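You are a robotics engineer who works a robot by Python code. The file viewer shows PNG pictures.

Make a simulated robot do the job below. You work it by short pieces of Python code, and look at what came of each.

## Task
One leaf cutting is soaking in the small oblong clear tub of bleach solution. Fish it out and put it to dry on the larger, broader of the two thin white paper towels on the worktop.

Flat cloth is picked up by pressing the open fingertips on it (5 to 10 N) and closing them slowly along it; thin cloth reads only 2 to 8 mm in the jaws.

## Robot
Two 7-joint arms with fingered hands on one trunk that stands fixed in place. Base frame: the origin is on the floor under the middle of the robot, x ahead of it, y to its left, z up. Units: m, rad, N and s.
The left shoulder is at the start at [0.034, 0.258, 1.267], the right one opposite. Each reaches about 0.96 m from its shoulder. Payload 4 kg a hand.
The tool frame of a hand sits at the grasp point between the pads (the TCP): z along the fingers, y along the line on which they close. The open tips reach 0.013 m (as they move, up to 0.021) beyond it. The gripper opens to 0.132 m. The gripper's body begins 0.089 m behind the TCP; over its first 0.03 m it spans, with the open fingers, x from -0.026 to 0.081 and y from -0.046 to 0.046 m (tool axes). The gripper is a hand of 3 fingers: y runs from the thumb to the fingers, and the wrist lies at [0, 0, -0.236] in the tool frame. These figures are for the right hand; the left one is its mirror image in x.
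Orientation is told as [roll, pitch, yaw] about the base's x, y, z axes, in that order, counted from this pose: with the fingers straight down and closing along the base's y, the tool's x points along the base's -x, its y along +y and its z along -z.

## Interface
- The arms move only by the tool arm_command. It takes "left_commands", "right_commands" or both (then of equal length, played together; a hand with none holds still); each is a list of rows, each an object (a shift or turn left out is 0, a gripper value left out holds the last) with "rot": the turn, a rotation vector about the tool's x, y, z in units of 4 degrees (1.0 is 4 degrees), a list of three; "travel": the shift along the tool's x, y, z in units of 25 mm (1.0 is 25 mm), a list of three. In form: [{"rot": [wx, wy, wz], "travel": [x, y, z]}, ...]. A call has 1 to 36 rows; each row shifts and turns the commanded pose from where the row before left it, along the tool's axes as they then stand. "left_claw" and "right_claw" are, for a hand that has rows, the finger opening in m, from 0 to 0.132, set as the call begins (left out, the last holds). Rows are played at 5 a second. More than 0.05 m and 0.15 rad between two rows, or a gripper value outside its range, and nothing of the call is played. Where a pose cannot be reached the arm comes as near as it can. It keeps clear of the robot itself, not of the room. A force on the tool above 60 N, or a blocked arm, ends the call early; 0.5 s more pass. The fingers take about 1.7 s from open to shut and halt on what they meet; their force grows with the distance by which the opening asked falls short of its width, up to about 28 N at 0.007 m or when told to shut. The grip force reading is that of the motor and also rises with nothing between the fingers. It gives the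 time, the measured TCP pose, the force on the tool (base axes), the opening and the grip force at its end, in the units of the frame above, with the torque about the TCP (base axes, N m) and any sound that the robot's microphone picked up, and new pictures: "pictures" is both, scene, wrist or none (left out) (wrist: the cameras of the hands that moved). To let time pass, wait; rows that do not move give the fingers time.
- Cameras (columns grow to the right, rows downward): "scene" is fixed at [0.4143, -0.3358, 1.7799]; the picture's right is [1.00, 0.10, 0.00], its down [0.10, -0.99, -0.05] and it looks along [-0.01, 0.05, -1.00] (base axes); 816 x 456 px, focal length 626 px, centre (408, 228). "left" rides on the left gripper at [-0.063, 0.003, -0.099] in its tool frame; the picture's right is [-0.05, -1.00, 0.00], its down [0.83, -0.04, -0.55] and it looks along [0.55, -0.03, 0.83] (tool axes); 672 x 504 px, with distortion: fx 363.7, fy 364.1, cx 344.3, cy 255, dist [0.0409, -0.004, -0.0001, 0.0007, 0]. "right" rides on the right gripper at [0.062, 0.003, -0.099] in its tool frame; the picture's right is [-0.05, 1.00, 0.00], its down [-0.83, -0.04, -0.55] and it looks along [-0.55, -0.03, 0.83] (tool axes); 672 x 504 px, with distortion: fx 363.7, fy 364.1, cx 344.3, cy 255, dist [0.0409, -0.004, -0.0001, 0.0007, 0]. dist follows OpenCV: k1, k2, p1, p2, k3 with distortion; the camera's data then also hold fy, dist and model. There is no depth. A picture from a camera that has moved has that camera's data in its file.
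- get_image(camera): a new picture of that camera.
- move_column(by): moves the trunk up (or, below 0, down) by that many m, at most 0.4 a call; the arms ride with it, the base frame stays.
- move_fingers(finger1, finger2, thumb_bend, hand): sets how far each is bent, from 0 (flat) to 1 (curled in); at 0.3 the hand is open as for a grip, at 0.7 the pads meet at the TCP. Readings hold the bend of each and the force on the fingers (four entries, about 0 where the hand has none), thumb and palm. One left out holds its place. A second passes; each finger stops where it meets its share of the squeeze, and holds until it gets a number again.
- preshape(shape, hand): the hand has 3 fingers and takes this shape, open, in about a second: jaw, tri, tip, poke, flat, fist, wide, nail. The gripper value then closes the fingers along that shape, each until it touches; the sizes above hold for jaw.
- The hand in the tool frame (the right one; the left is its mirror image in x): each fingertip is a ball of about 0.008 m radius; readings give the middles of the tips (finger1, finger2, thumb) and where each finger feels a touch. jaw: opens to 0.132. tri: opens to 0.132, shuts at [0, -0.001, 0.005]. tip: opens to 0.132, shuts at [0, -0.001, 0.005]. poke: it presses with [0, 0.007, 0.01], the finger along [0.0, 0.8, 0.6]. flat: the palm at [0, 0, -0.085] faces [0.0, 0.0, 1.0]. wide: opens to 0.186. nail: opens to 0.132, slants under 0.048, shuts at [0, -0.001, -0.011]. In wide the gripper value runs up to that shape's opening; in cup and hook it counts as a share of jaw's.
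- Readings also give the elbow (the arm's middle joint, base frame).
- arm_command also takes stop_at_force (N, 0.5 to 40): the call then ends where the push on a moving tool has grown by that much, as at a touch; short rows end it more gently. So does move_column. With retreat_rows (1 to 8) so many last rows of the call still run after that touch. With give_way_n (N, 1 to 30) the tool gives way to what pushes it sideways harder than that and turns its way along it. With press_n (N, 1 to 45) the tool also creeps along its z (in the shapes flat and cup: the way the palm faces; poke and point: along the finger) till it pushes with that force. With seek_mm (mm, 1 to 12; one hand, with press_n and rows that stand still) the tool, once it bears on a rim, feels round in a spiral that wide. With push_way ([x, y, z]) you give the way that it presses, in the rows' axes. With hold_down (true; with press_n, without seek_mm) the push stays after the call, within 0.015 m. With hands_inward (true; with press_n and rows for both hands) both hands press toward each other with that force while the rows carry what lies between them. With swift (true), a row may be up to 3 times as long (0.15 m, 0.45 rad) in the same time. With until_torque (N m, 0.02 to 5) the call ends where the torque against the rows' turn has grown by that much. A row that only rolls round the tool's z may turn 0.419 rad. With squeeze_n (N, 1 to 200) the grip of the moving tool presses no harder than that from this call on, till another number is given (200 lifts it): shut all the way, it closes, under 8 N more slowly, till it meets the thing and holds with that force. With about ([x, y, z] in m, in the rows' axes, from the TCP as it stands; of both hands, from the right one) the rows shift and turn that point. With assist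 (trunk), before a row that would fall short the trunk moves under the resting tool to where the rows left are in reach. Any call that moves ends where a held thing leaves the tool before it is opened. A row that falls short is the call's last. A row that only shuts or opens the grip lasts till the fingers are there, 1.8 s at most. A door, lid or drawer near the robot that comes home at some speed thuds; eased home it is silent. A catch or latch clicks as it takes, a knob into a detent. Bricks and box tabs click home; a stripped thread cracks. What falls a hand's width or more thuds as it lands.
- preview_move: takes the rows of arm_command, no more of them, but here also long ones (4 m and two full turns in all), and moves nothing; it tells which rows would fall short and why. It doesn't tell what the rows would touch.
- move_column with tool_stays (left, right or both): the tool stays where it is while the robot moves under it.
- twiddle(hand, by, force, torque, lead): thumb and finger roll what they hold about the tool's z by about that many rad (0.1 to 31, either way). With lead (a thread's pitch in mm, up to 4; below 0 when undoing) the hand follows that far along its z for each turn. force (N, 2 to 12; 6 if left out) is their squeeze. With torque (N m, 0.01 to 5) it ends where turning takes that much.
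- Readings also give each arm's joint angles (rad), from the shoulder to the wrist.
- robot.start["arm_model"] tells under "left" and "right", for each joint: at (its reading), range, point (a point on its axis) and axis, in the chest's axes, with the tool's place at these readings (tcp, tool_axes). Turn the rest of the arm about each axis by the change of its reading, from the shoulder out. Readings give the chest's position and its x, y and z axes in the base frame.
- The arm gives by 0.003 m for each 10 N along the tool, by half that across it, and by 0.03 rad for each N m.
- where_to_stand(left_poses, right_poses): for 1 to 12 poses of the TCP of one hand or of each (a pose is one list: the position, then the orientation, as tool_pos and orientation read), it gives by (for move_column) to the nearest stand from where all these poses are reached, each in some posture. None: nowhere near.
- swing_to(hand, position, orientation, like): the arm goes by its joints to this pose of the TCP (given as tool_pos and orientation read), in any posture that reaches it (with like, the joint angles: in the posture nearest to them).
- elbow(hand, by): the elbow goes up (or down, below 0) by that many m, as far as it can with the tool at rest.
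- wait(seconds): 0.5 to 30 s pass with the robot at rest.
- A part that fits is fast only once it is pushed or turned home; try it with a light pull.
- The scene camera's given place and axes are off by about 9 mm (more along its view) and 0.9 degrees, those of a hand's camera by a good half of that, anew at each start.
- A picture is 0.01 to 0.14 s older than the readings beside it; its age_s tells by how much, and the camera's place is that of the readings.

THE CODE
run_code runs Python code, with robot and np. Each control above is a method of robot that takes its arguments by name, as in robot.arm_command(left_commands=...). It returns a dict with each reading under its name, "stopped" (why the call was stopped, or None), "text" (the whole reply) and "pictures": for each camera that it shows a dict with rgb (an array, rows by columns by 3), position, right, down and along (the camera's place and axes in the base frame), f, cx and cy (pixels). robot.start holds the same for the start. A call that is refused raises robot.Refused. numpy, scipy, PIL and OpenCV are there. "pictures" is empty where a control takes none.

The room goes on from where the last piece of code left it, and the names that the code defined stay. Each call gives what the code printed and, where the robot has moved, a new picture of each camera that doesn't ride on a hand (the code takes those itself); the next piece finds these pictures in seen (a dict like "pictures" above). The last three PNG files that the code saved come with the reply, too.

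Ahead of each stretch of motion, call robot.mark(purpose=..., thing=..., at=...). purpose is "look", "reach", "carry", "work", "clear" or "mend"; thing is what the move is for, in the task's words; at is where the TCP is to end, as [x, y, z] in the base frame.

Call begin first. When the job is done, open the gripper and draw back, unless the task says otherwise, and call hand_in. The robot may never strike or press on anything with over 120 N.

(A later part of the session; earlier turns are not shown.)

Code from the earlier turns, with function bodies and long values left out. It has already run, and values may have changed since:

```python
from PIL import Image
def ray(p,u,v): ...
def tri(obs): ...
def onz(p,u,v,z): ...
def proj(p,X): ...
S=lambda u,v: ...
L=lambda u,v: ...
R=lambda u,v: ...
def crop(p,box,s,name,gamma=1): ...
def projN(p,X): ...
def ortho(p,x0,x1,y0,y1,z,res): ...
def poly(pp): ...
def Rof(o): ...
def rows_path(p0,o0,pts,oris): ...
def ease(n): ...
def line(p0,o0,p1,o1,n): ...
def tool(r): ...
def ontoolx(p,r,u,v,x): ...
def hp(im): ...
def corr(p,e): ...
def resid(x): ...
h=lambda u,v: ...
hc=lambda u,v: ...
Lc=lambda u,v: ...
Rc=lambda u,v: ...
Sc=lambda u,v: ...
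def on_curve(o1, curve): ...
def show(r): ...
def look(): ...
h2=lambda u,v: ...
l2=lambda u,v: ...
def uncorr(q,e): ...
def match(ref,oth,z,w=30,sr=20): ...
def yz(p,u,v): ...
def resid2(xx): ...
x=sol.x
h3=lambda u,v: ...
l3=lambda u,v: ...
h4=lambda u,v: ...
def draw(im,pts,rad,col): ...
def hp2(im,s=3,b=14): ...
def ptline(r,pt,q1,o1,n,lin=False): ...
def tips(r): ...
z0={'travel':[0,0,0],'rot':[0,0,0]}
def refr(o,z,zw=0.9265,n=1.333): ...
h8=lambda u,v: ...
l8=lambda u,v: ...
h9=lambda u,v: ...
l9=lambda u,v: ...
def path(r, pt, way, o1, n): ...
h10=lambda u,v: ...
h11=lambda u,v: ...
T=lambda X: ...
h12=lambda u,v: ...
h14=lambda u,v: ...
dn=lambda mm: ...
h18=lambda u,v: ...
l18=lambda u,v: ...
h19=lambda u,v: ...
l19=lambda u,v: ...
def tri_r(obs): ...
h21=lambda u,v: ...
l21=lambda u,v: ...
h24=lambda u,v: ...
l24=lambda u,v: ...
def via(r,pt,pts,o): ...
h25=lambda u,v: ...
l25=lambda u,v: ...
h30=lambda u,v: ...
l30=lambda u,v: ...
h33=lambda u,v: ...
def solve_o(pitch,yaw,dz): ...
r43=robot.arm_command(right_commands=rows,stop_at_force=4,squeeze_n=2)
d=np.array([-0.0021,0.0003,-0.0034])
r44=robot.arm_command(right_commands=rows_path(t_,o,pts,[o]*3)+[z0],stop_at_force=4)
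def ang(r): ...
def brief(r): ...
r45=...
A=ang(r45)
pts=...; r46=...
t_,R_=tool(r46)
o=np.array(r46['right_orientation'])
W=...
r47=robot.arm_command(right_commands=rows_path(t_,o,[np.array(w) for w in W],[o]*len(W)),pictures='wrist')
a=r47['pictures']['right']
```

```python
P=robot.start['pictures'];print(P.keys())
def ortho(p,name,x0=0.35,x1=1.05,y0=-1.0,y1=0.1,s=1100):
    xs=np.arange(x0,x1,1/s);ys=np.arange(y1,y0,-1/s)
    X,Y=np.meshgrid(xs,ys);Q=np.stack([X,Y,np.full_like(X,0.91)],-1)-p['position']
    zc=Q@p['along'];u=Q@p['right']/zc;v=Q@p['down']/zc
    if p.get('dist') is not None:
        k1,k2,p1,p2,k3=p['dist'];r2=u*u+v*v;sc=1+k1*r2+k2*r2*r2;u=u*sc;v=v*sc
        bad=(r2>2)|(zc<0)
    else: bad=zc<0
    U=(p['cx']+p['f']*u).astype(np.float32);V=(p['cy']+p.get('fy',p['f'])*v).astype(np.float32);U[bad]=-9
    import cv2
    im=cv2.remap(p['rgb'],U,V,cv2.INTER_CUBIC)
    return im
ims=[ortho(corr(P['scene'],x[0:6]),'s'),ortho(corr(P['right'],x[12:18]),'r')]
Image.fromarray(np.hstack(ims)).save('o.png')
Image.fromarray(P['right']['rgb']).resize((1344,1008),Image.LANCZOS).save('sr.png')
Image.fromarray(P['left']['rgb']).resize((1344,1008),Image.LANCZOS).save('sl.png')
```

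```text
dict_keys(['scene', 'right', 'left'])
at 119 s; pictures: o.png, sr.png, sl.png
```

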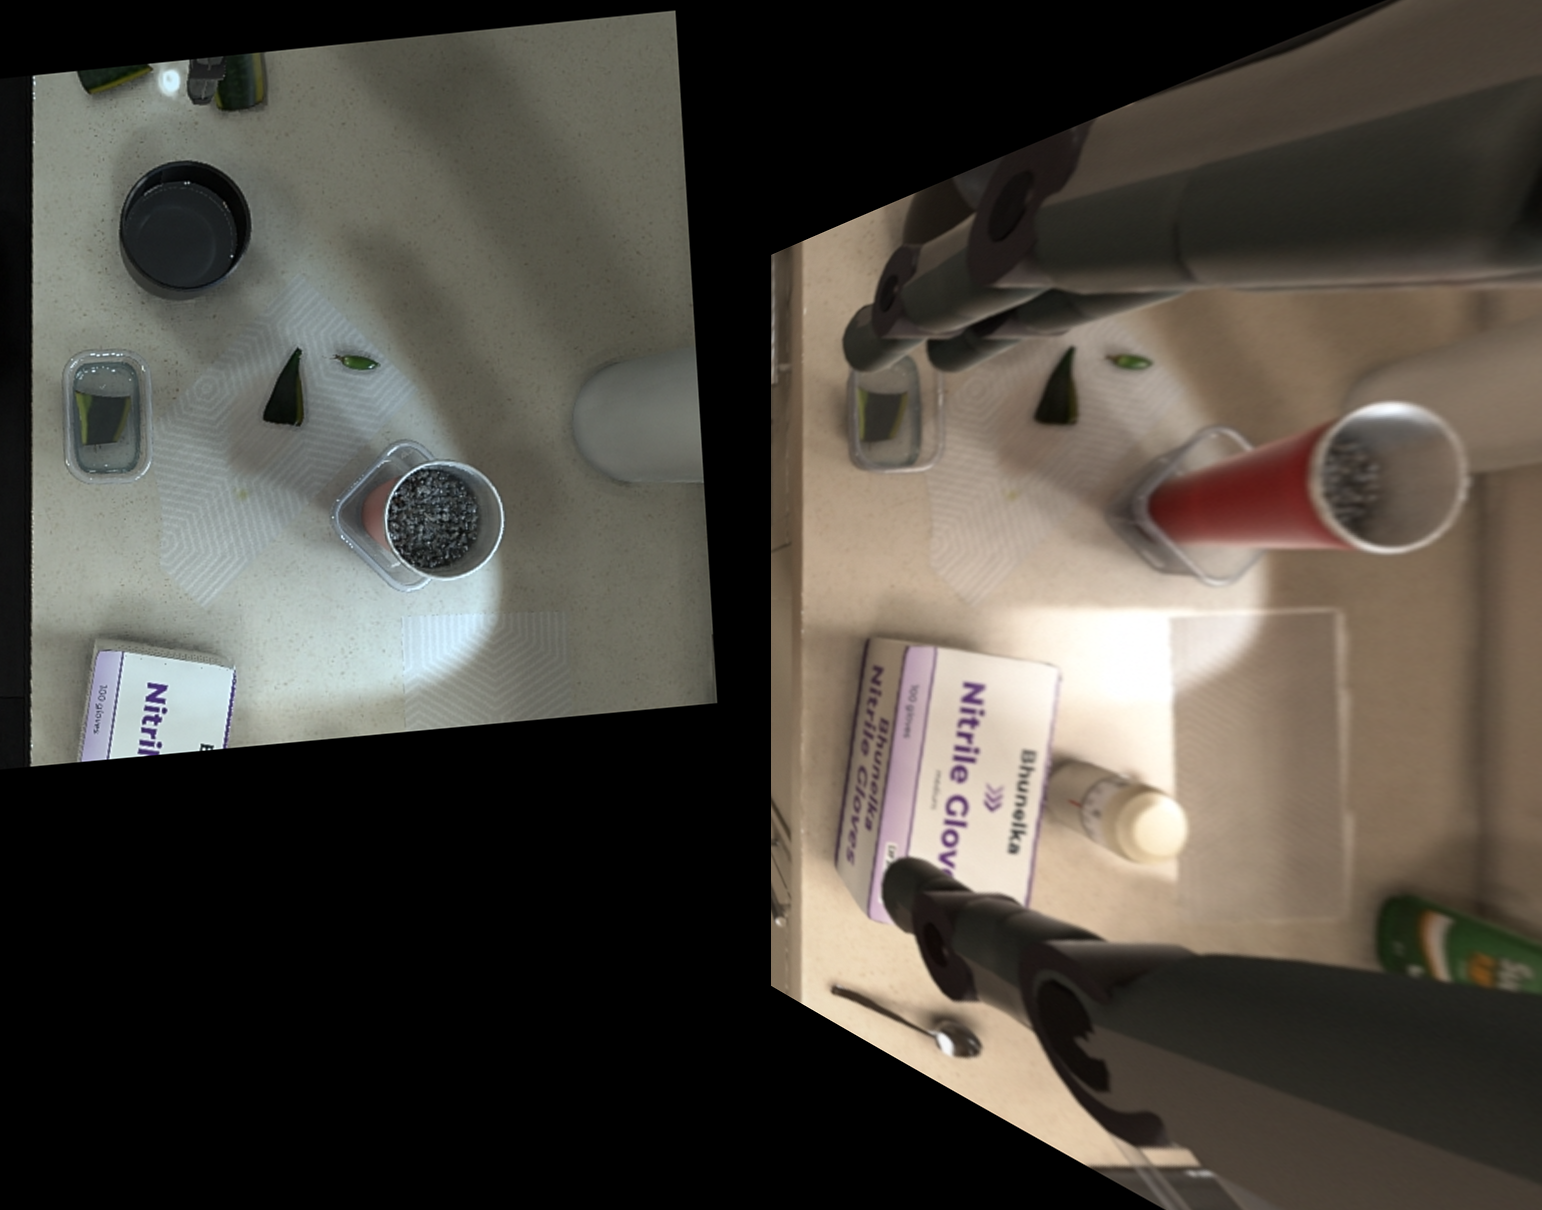

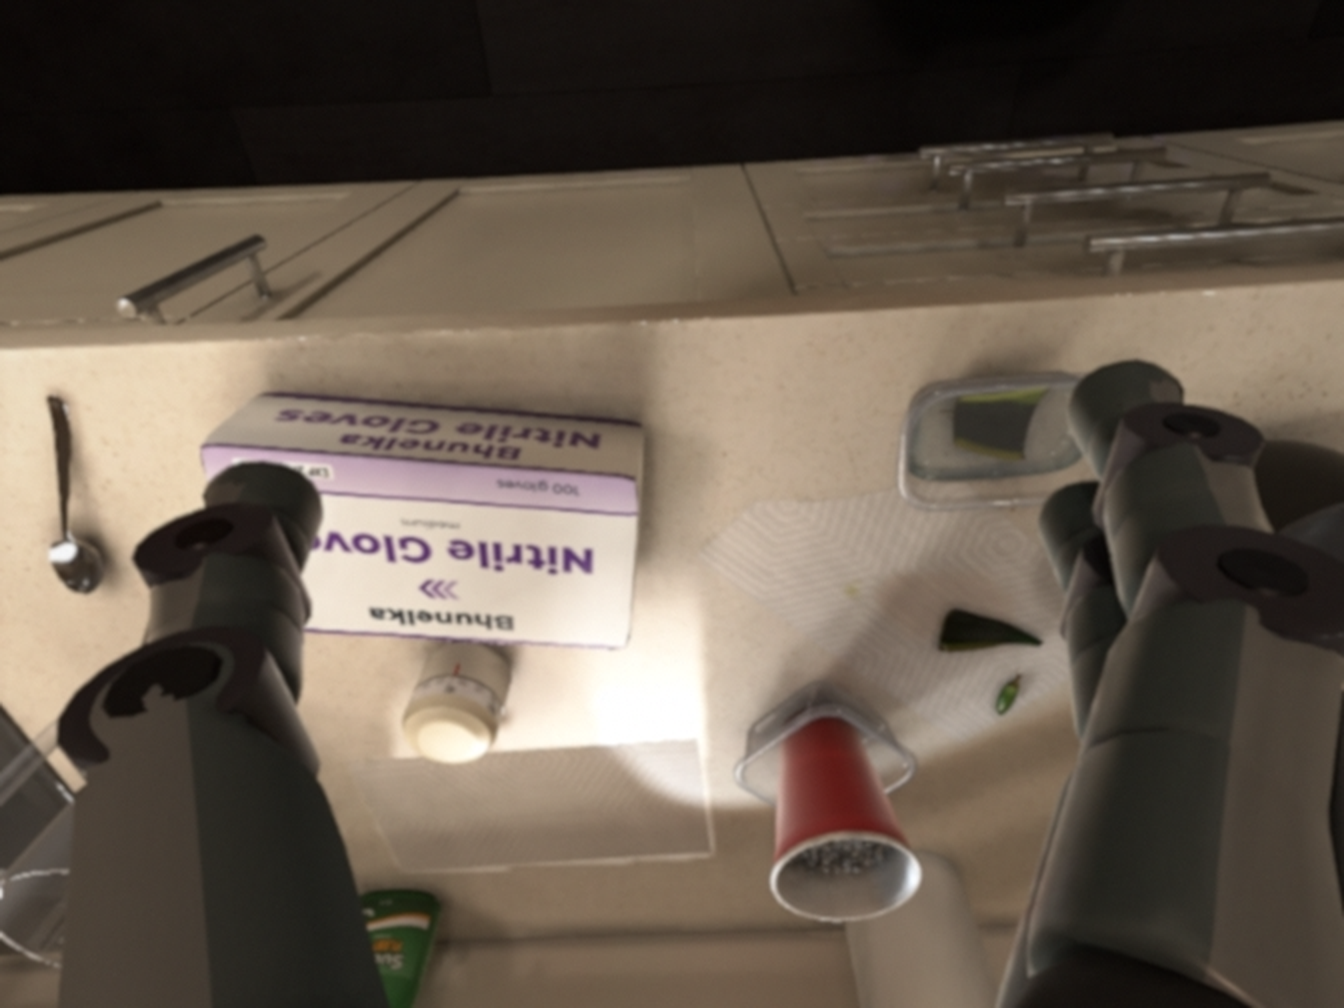

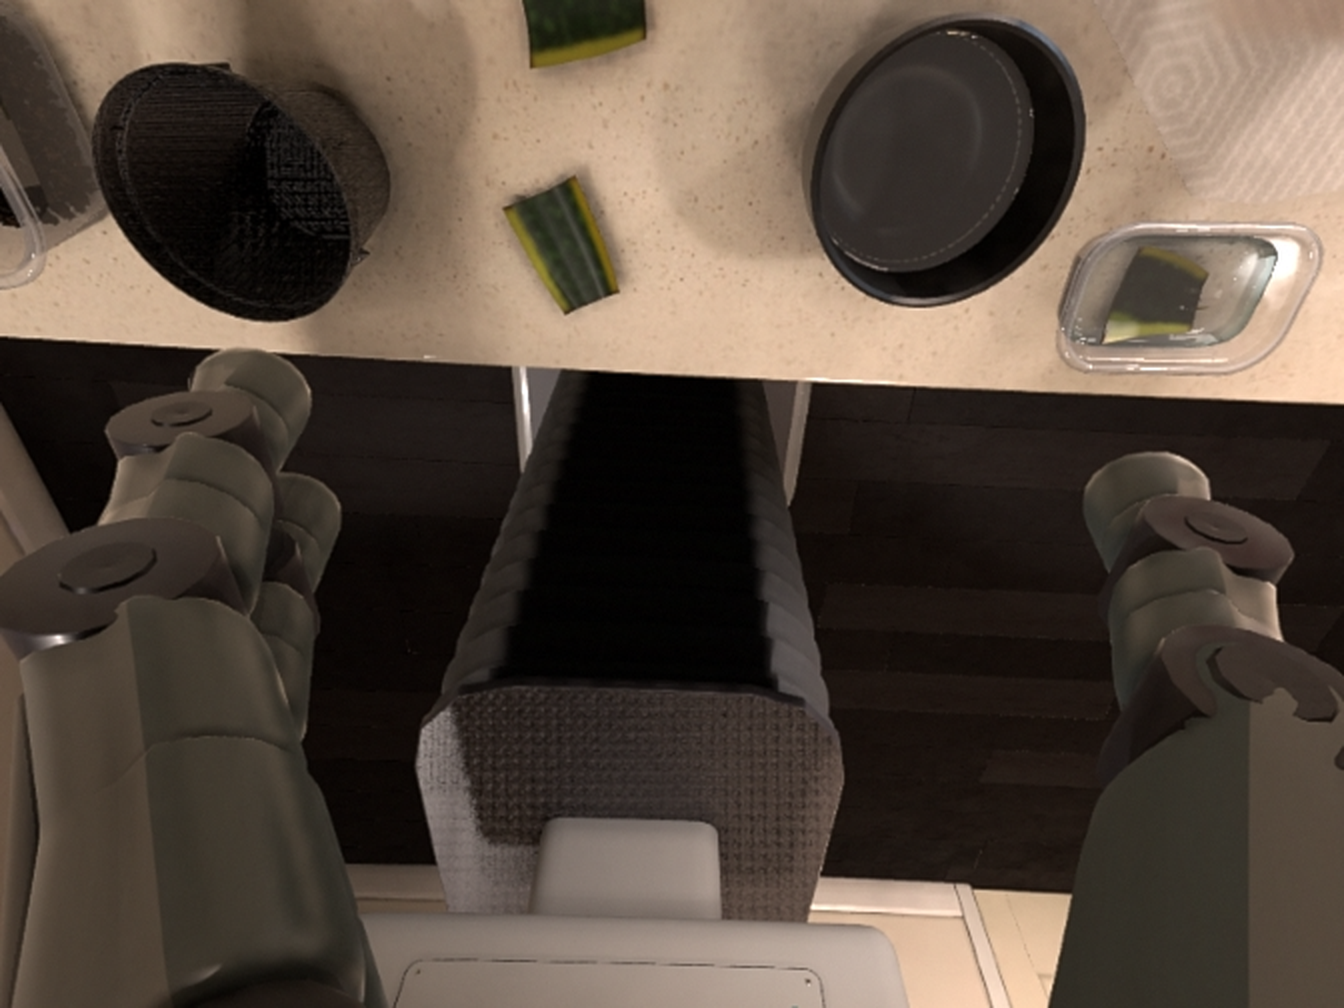

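```python
t_,R_=tool(r47);o=np.array(r47['right_orientation'])
r48=robot.arm_command(right_commands=rows_path(t_,o,[t_+[0,0,-0.0014],t_+[0,0,-0.0024]],[o]*2),stop_at_force=3);brief(r48);print(r48['right_force'])
robot.mark(purpose='clear',thing='leaf cutting',at=[0.43,-0.37,1.10])
r49=robot.move_fingers(thumb_bend=0.43,hand='right');brief(r49);print(r49['right_force'],tips(r49))
a=robot.get_image(camera='right')['pictures']['right']
Image.fromarray((255*(a['rgb']/255.)**0.8).astype(np.uint8)).resize((1344,1008),Image.LANCZOS).save('r.png')
```

```text
119.1 None [0.5446, -0.3333, 0.9345] [1.4, 0.0, 0.1, 0.0, 1.3, 0.0] [[0.0119, 0.0156, 0.0154], [-0.0123, 0.0004, 0.0007], [0.0004, -0.0389, 0.0039]] [[0.0107, 0.0108, 0.0151], None, [0.0015, -0.0321, 0.0057]] ([3.8, 8.8], array([0.0011, 0.0068, 0.0018]), array([-0.0012, -0.0048, -0.0003]))
[0.0, 0.0, -0.5]
120.4 None [0.5446, -0.3332, 0.9346] [0.0, 0.0, 0.1, 0.0, 0.0, 0.0] [[0.012, 0.0138, 0.0146], [-0.0123, 0.0004, 0.0007], [-0.0007, -0.0503, 0.0037]] None None
[-0.1, 0.0, 0.2] [[ 0.5366 -0.3149  0.9224]
 [ 0.5566 -0.336   0.9334]
 [ 0.5318 -0.381   0.9247]]
at 120 s; pictures: scene, r.png
```

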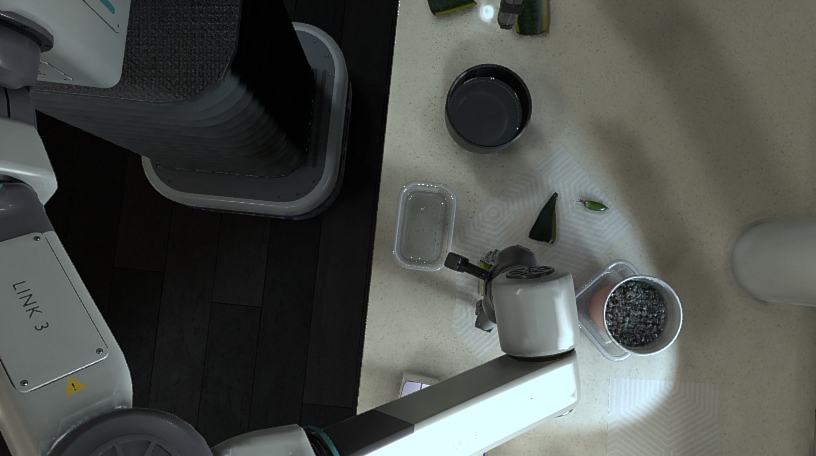

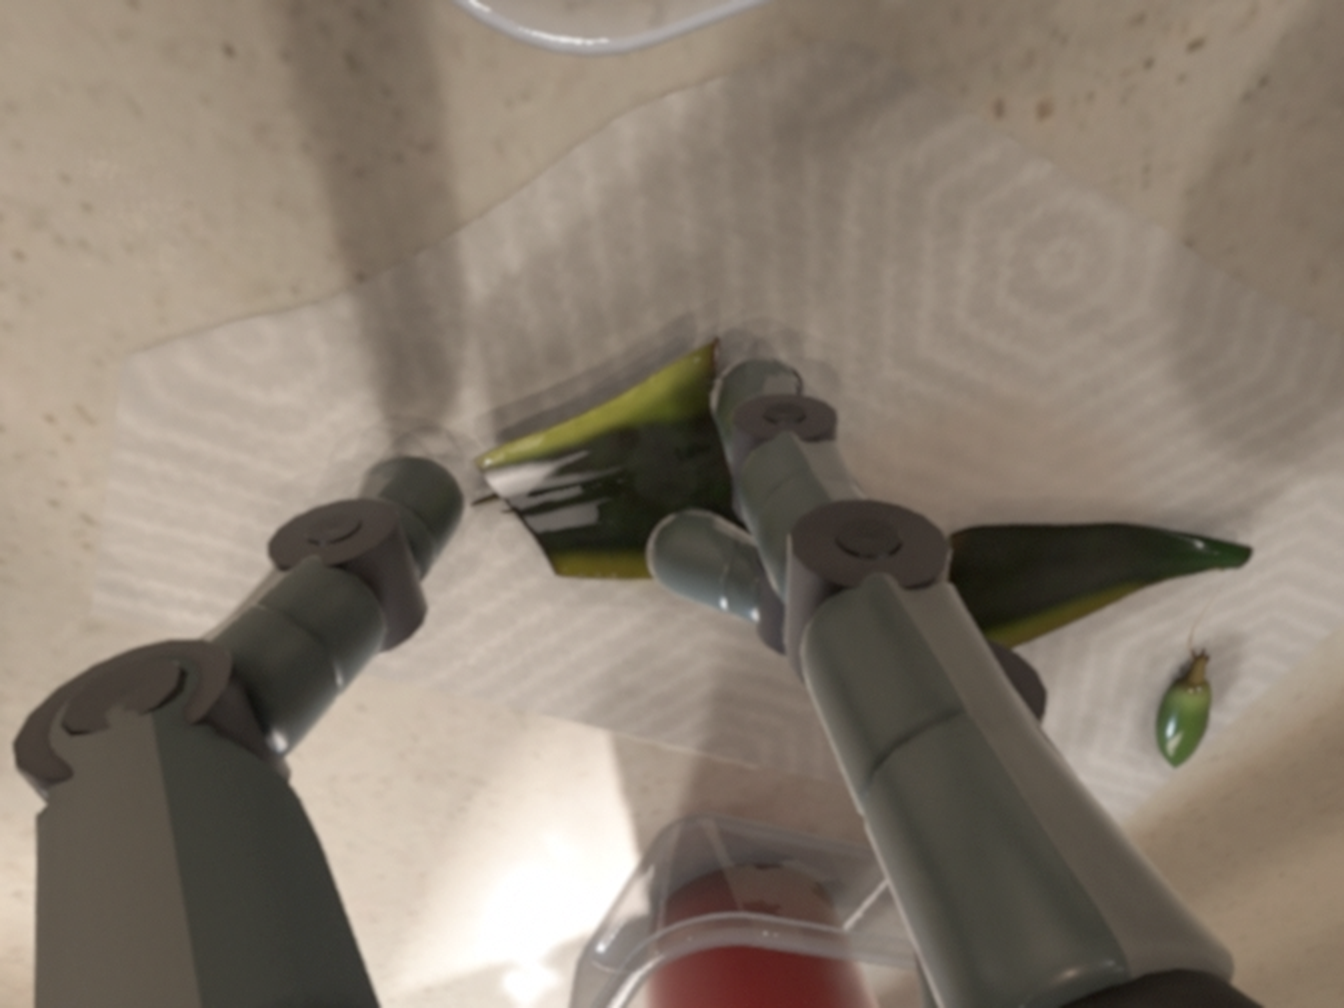

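```python
t_,R_=tool(r49);o=np.array(r49['right_orientation'])
robot.mark(purpose='clear',thing='leaf cutting',at=[0.425,-0.385,1.10])
W=[(0.5446,-0.3318,0.938),(0.5446,-0.3308,0.948),(0.5435,-0.3308,0.966),(0.538,-0.333,0.992),(0.525,-0.339,1.022),(0.503,-0.349,1.052),(0.476,-0.361,1.076),(0.450,-0.373,1.091),(0.432,-0.382,1.098),(0.425,-0.385,1.10)]
ks=[0,0,0,0.1,0.28,0.5,0.72,0.88,0.97,1]
r50=robot.arm_command(right_commands=rows_path(t_,o,[np.array(w) for w in W],[o*(1-k) for k in ks]),squeeze_n=200);brief(r50)
if r50['right_tool_pos'][2]>1.05:
    r51=robot.preshape(shape='jaw',hand='right');show(r51)
a=robot.get_image(camera='right')['pictures']['right']
Image.fromarray((255*(a['rgb']/255.)**0.8).astype(np.uint8)).resize((1344,1008),Image.LANCZOS).save('r.png')
s=robot.get_image(camera='scene')['pictures']['scene']
box=(370,40,720,456)
A_=Image.fromarray(robot.start['pictures']['scene']['rgb']).crop(box).resize((700,832),Image.LANCZOS)
B_=Image.fromarray(s['rgb']).crop(box).resize((700,832),Image.LANCZOS)
Image.fromarray(np.hstack([np.array(A_),np.array(B_)])).save('cmp.png')
```

```text
123.5 None [0.4262, -0.3851, 1.0977] [0.0, 0.0, 0.0, 0.0, 0.0, 0.1] [[0.012, 0.0138, 0.0146], [-0.0123, 0.0004, 0.0007], [-0.0007, -0.0533, 0.0043]] None None
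t 124.4
stopped None
right_tool_pos [0.426, -0.3851, 1.0976]
right_orientation [0.004, -0.003, 0.003]
right_force [-0.6, -0.5, -0.3]
right_wrist_torque [0.0, 0.0, -0.04]
right_finger_gap 0.1263
right_finger_force 0.0
right_finger forces [0.0, 0.0, 0.0, 0.1, 0.0, 0.0]
right_fingertips [[0.0117, 0.0697, 0.0074], [-0.012, 0.0664, 0.0082], [-0.0005, -0.0735, 0.0041]]
[]
at 124 s; pictures: scene, r.png, cmp.png
```

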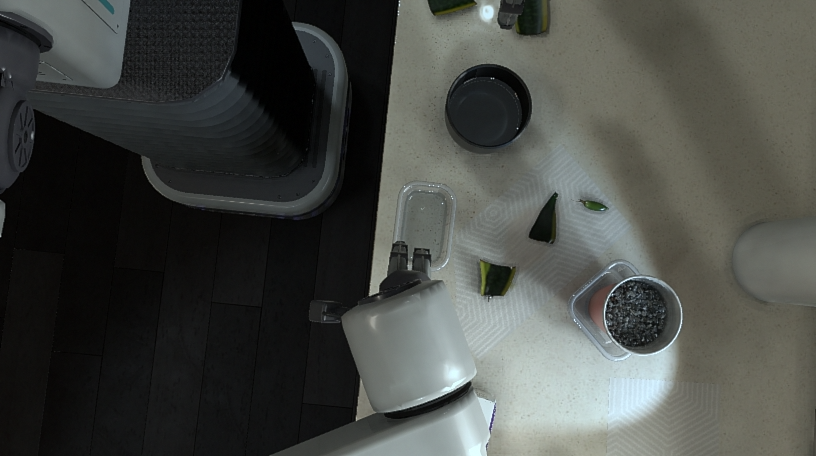

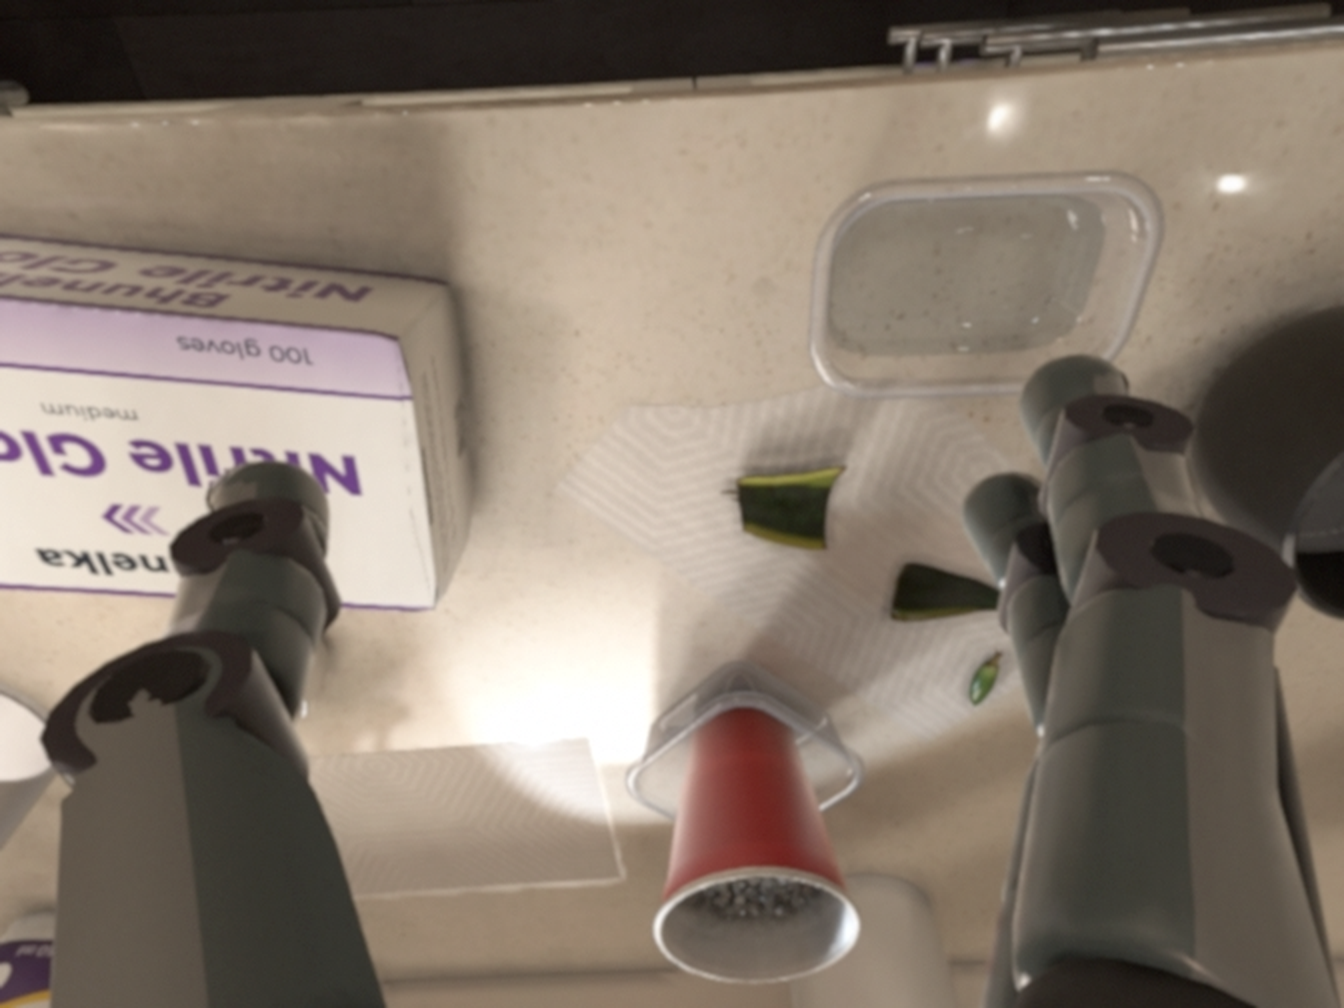

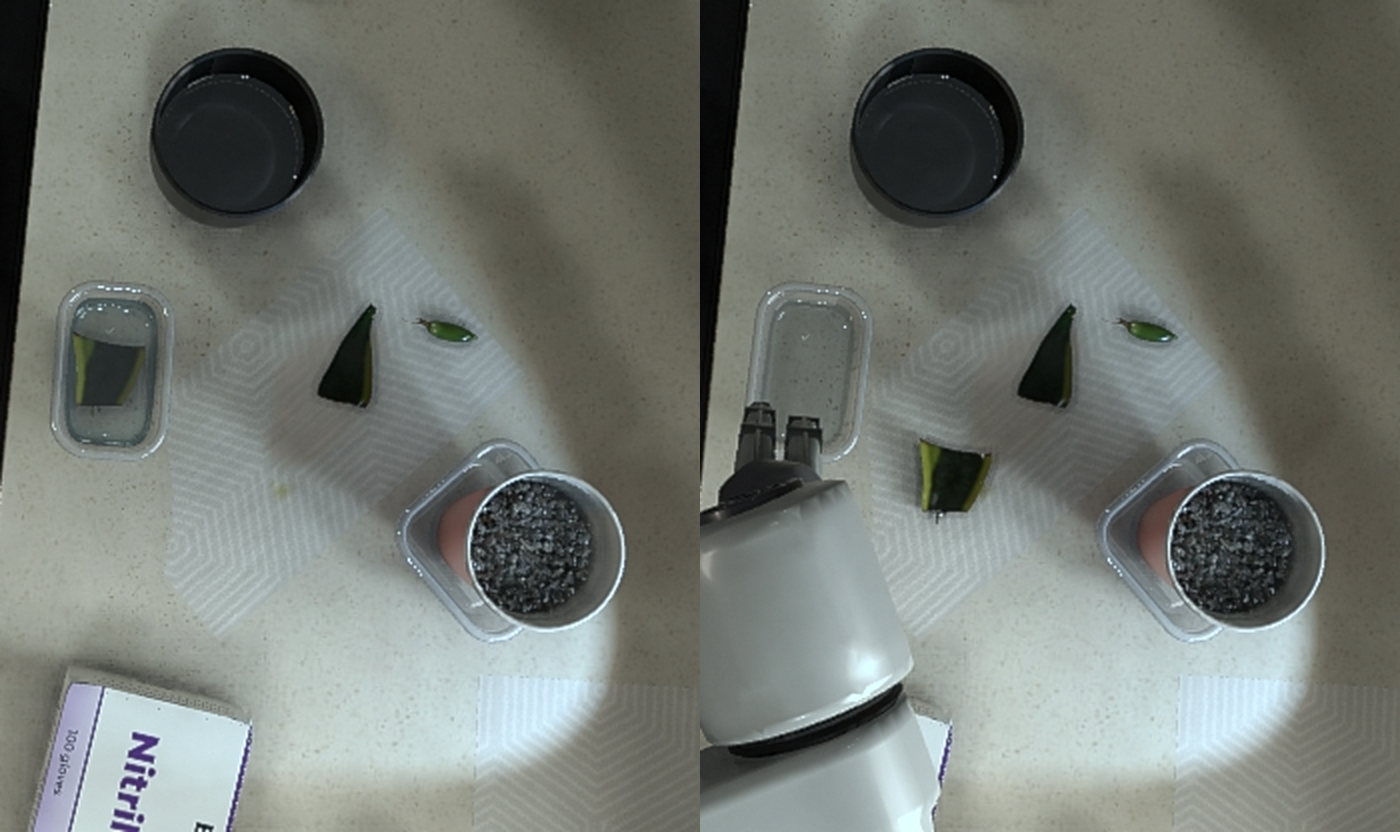

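```python
b=robot.get_image(camera='left')['pictures']['left']
box=(500,80,672,210)
A_=Image.fromarray(robot.start['pictures']['left']['rgb']).crop(box).resize((860,650),Image.LANCZOS)
B_=Image.fromarray(b['rgb']).crop(box).resize((860,650),Image.LANCZOS)
Image.fromarray(np.hstack([np.array(A_),np.array(B_)])).save('cmp.png')
```

```text
at 124 s; pictures: cmp.png
```

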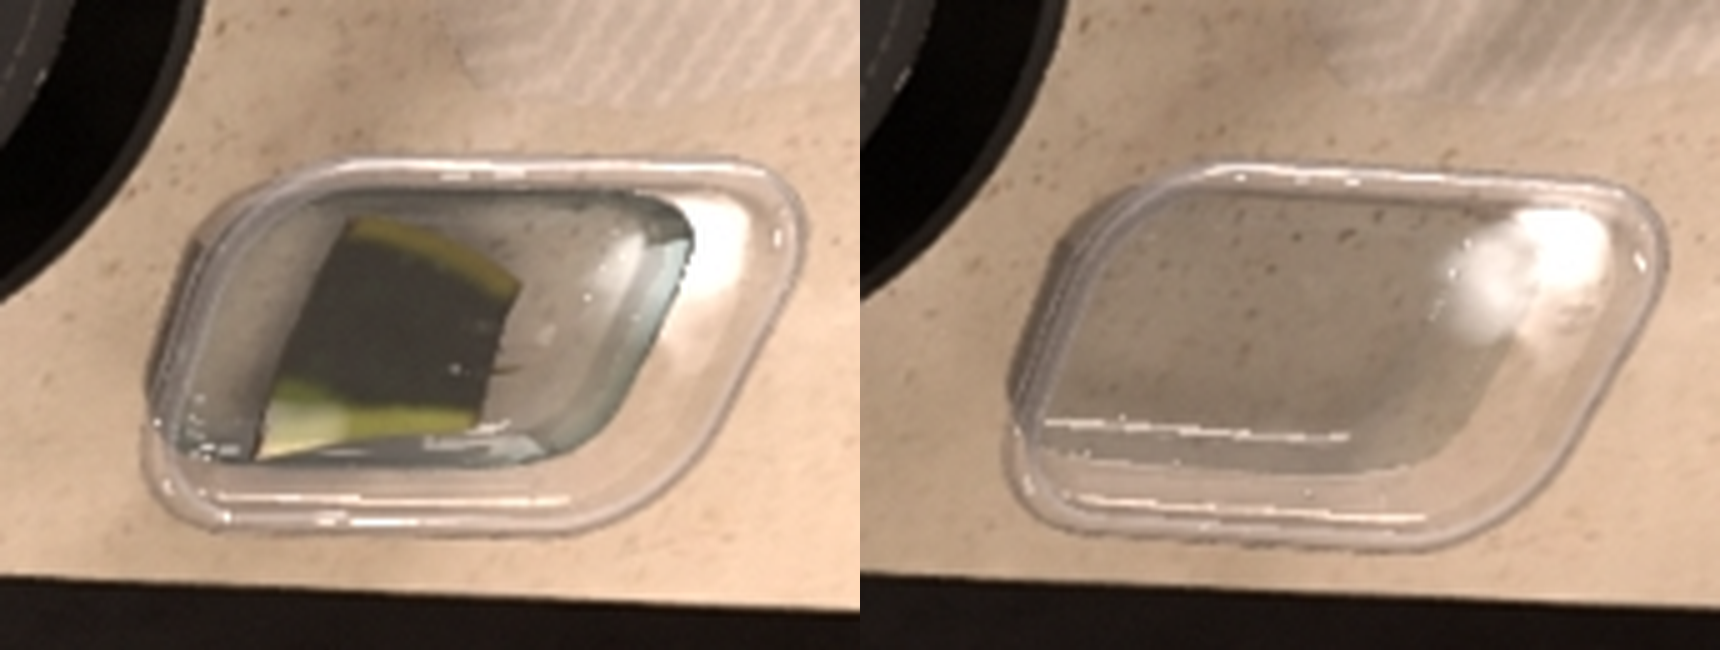

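Request:
hand_in()

```text
Handed in.
```

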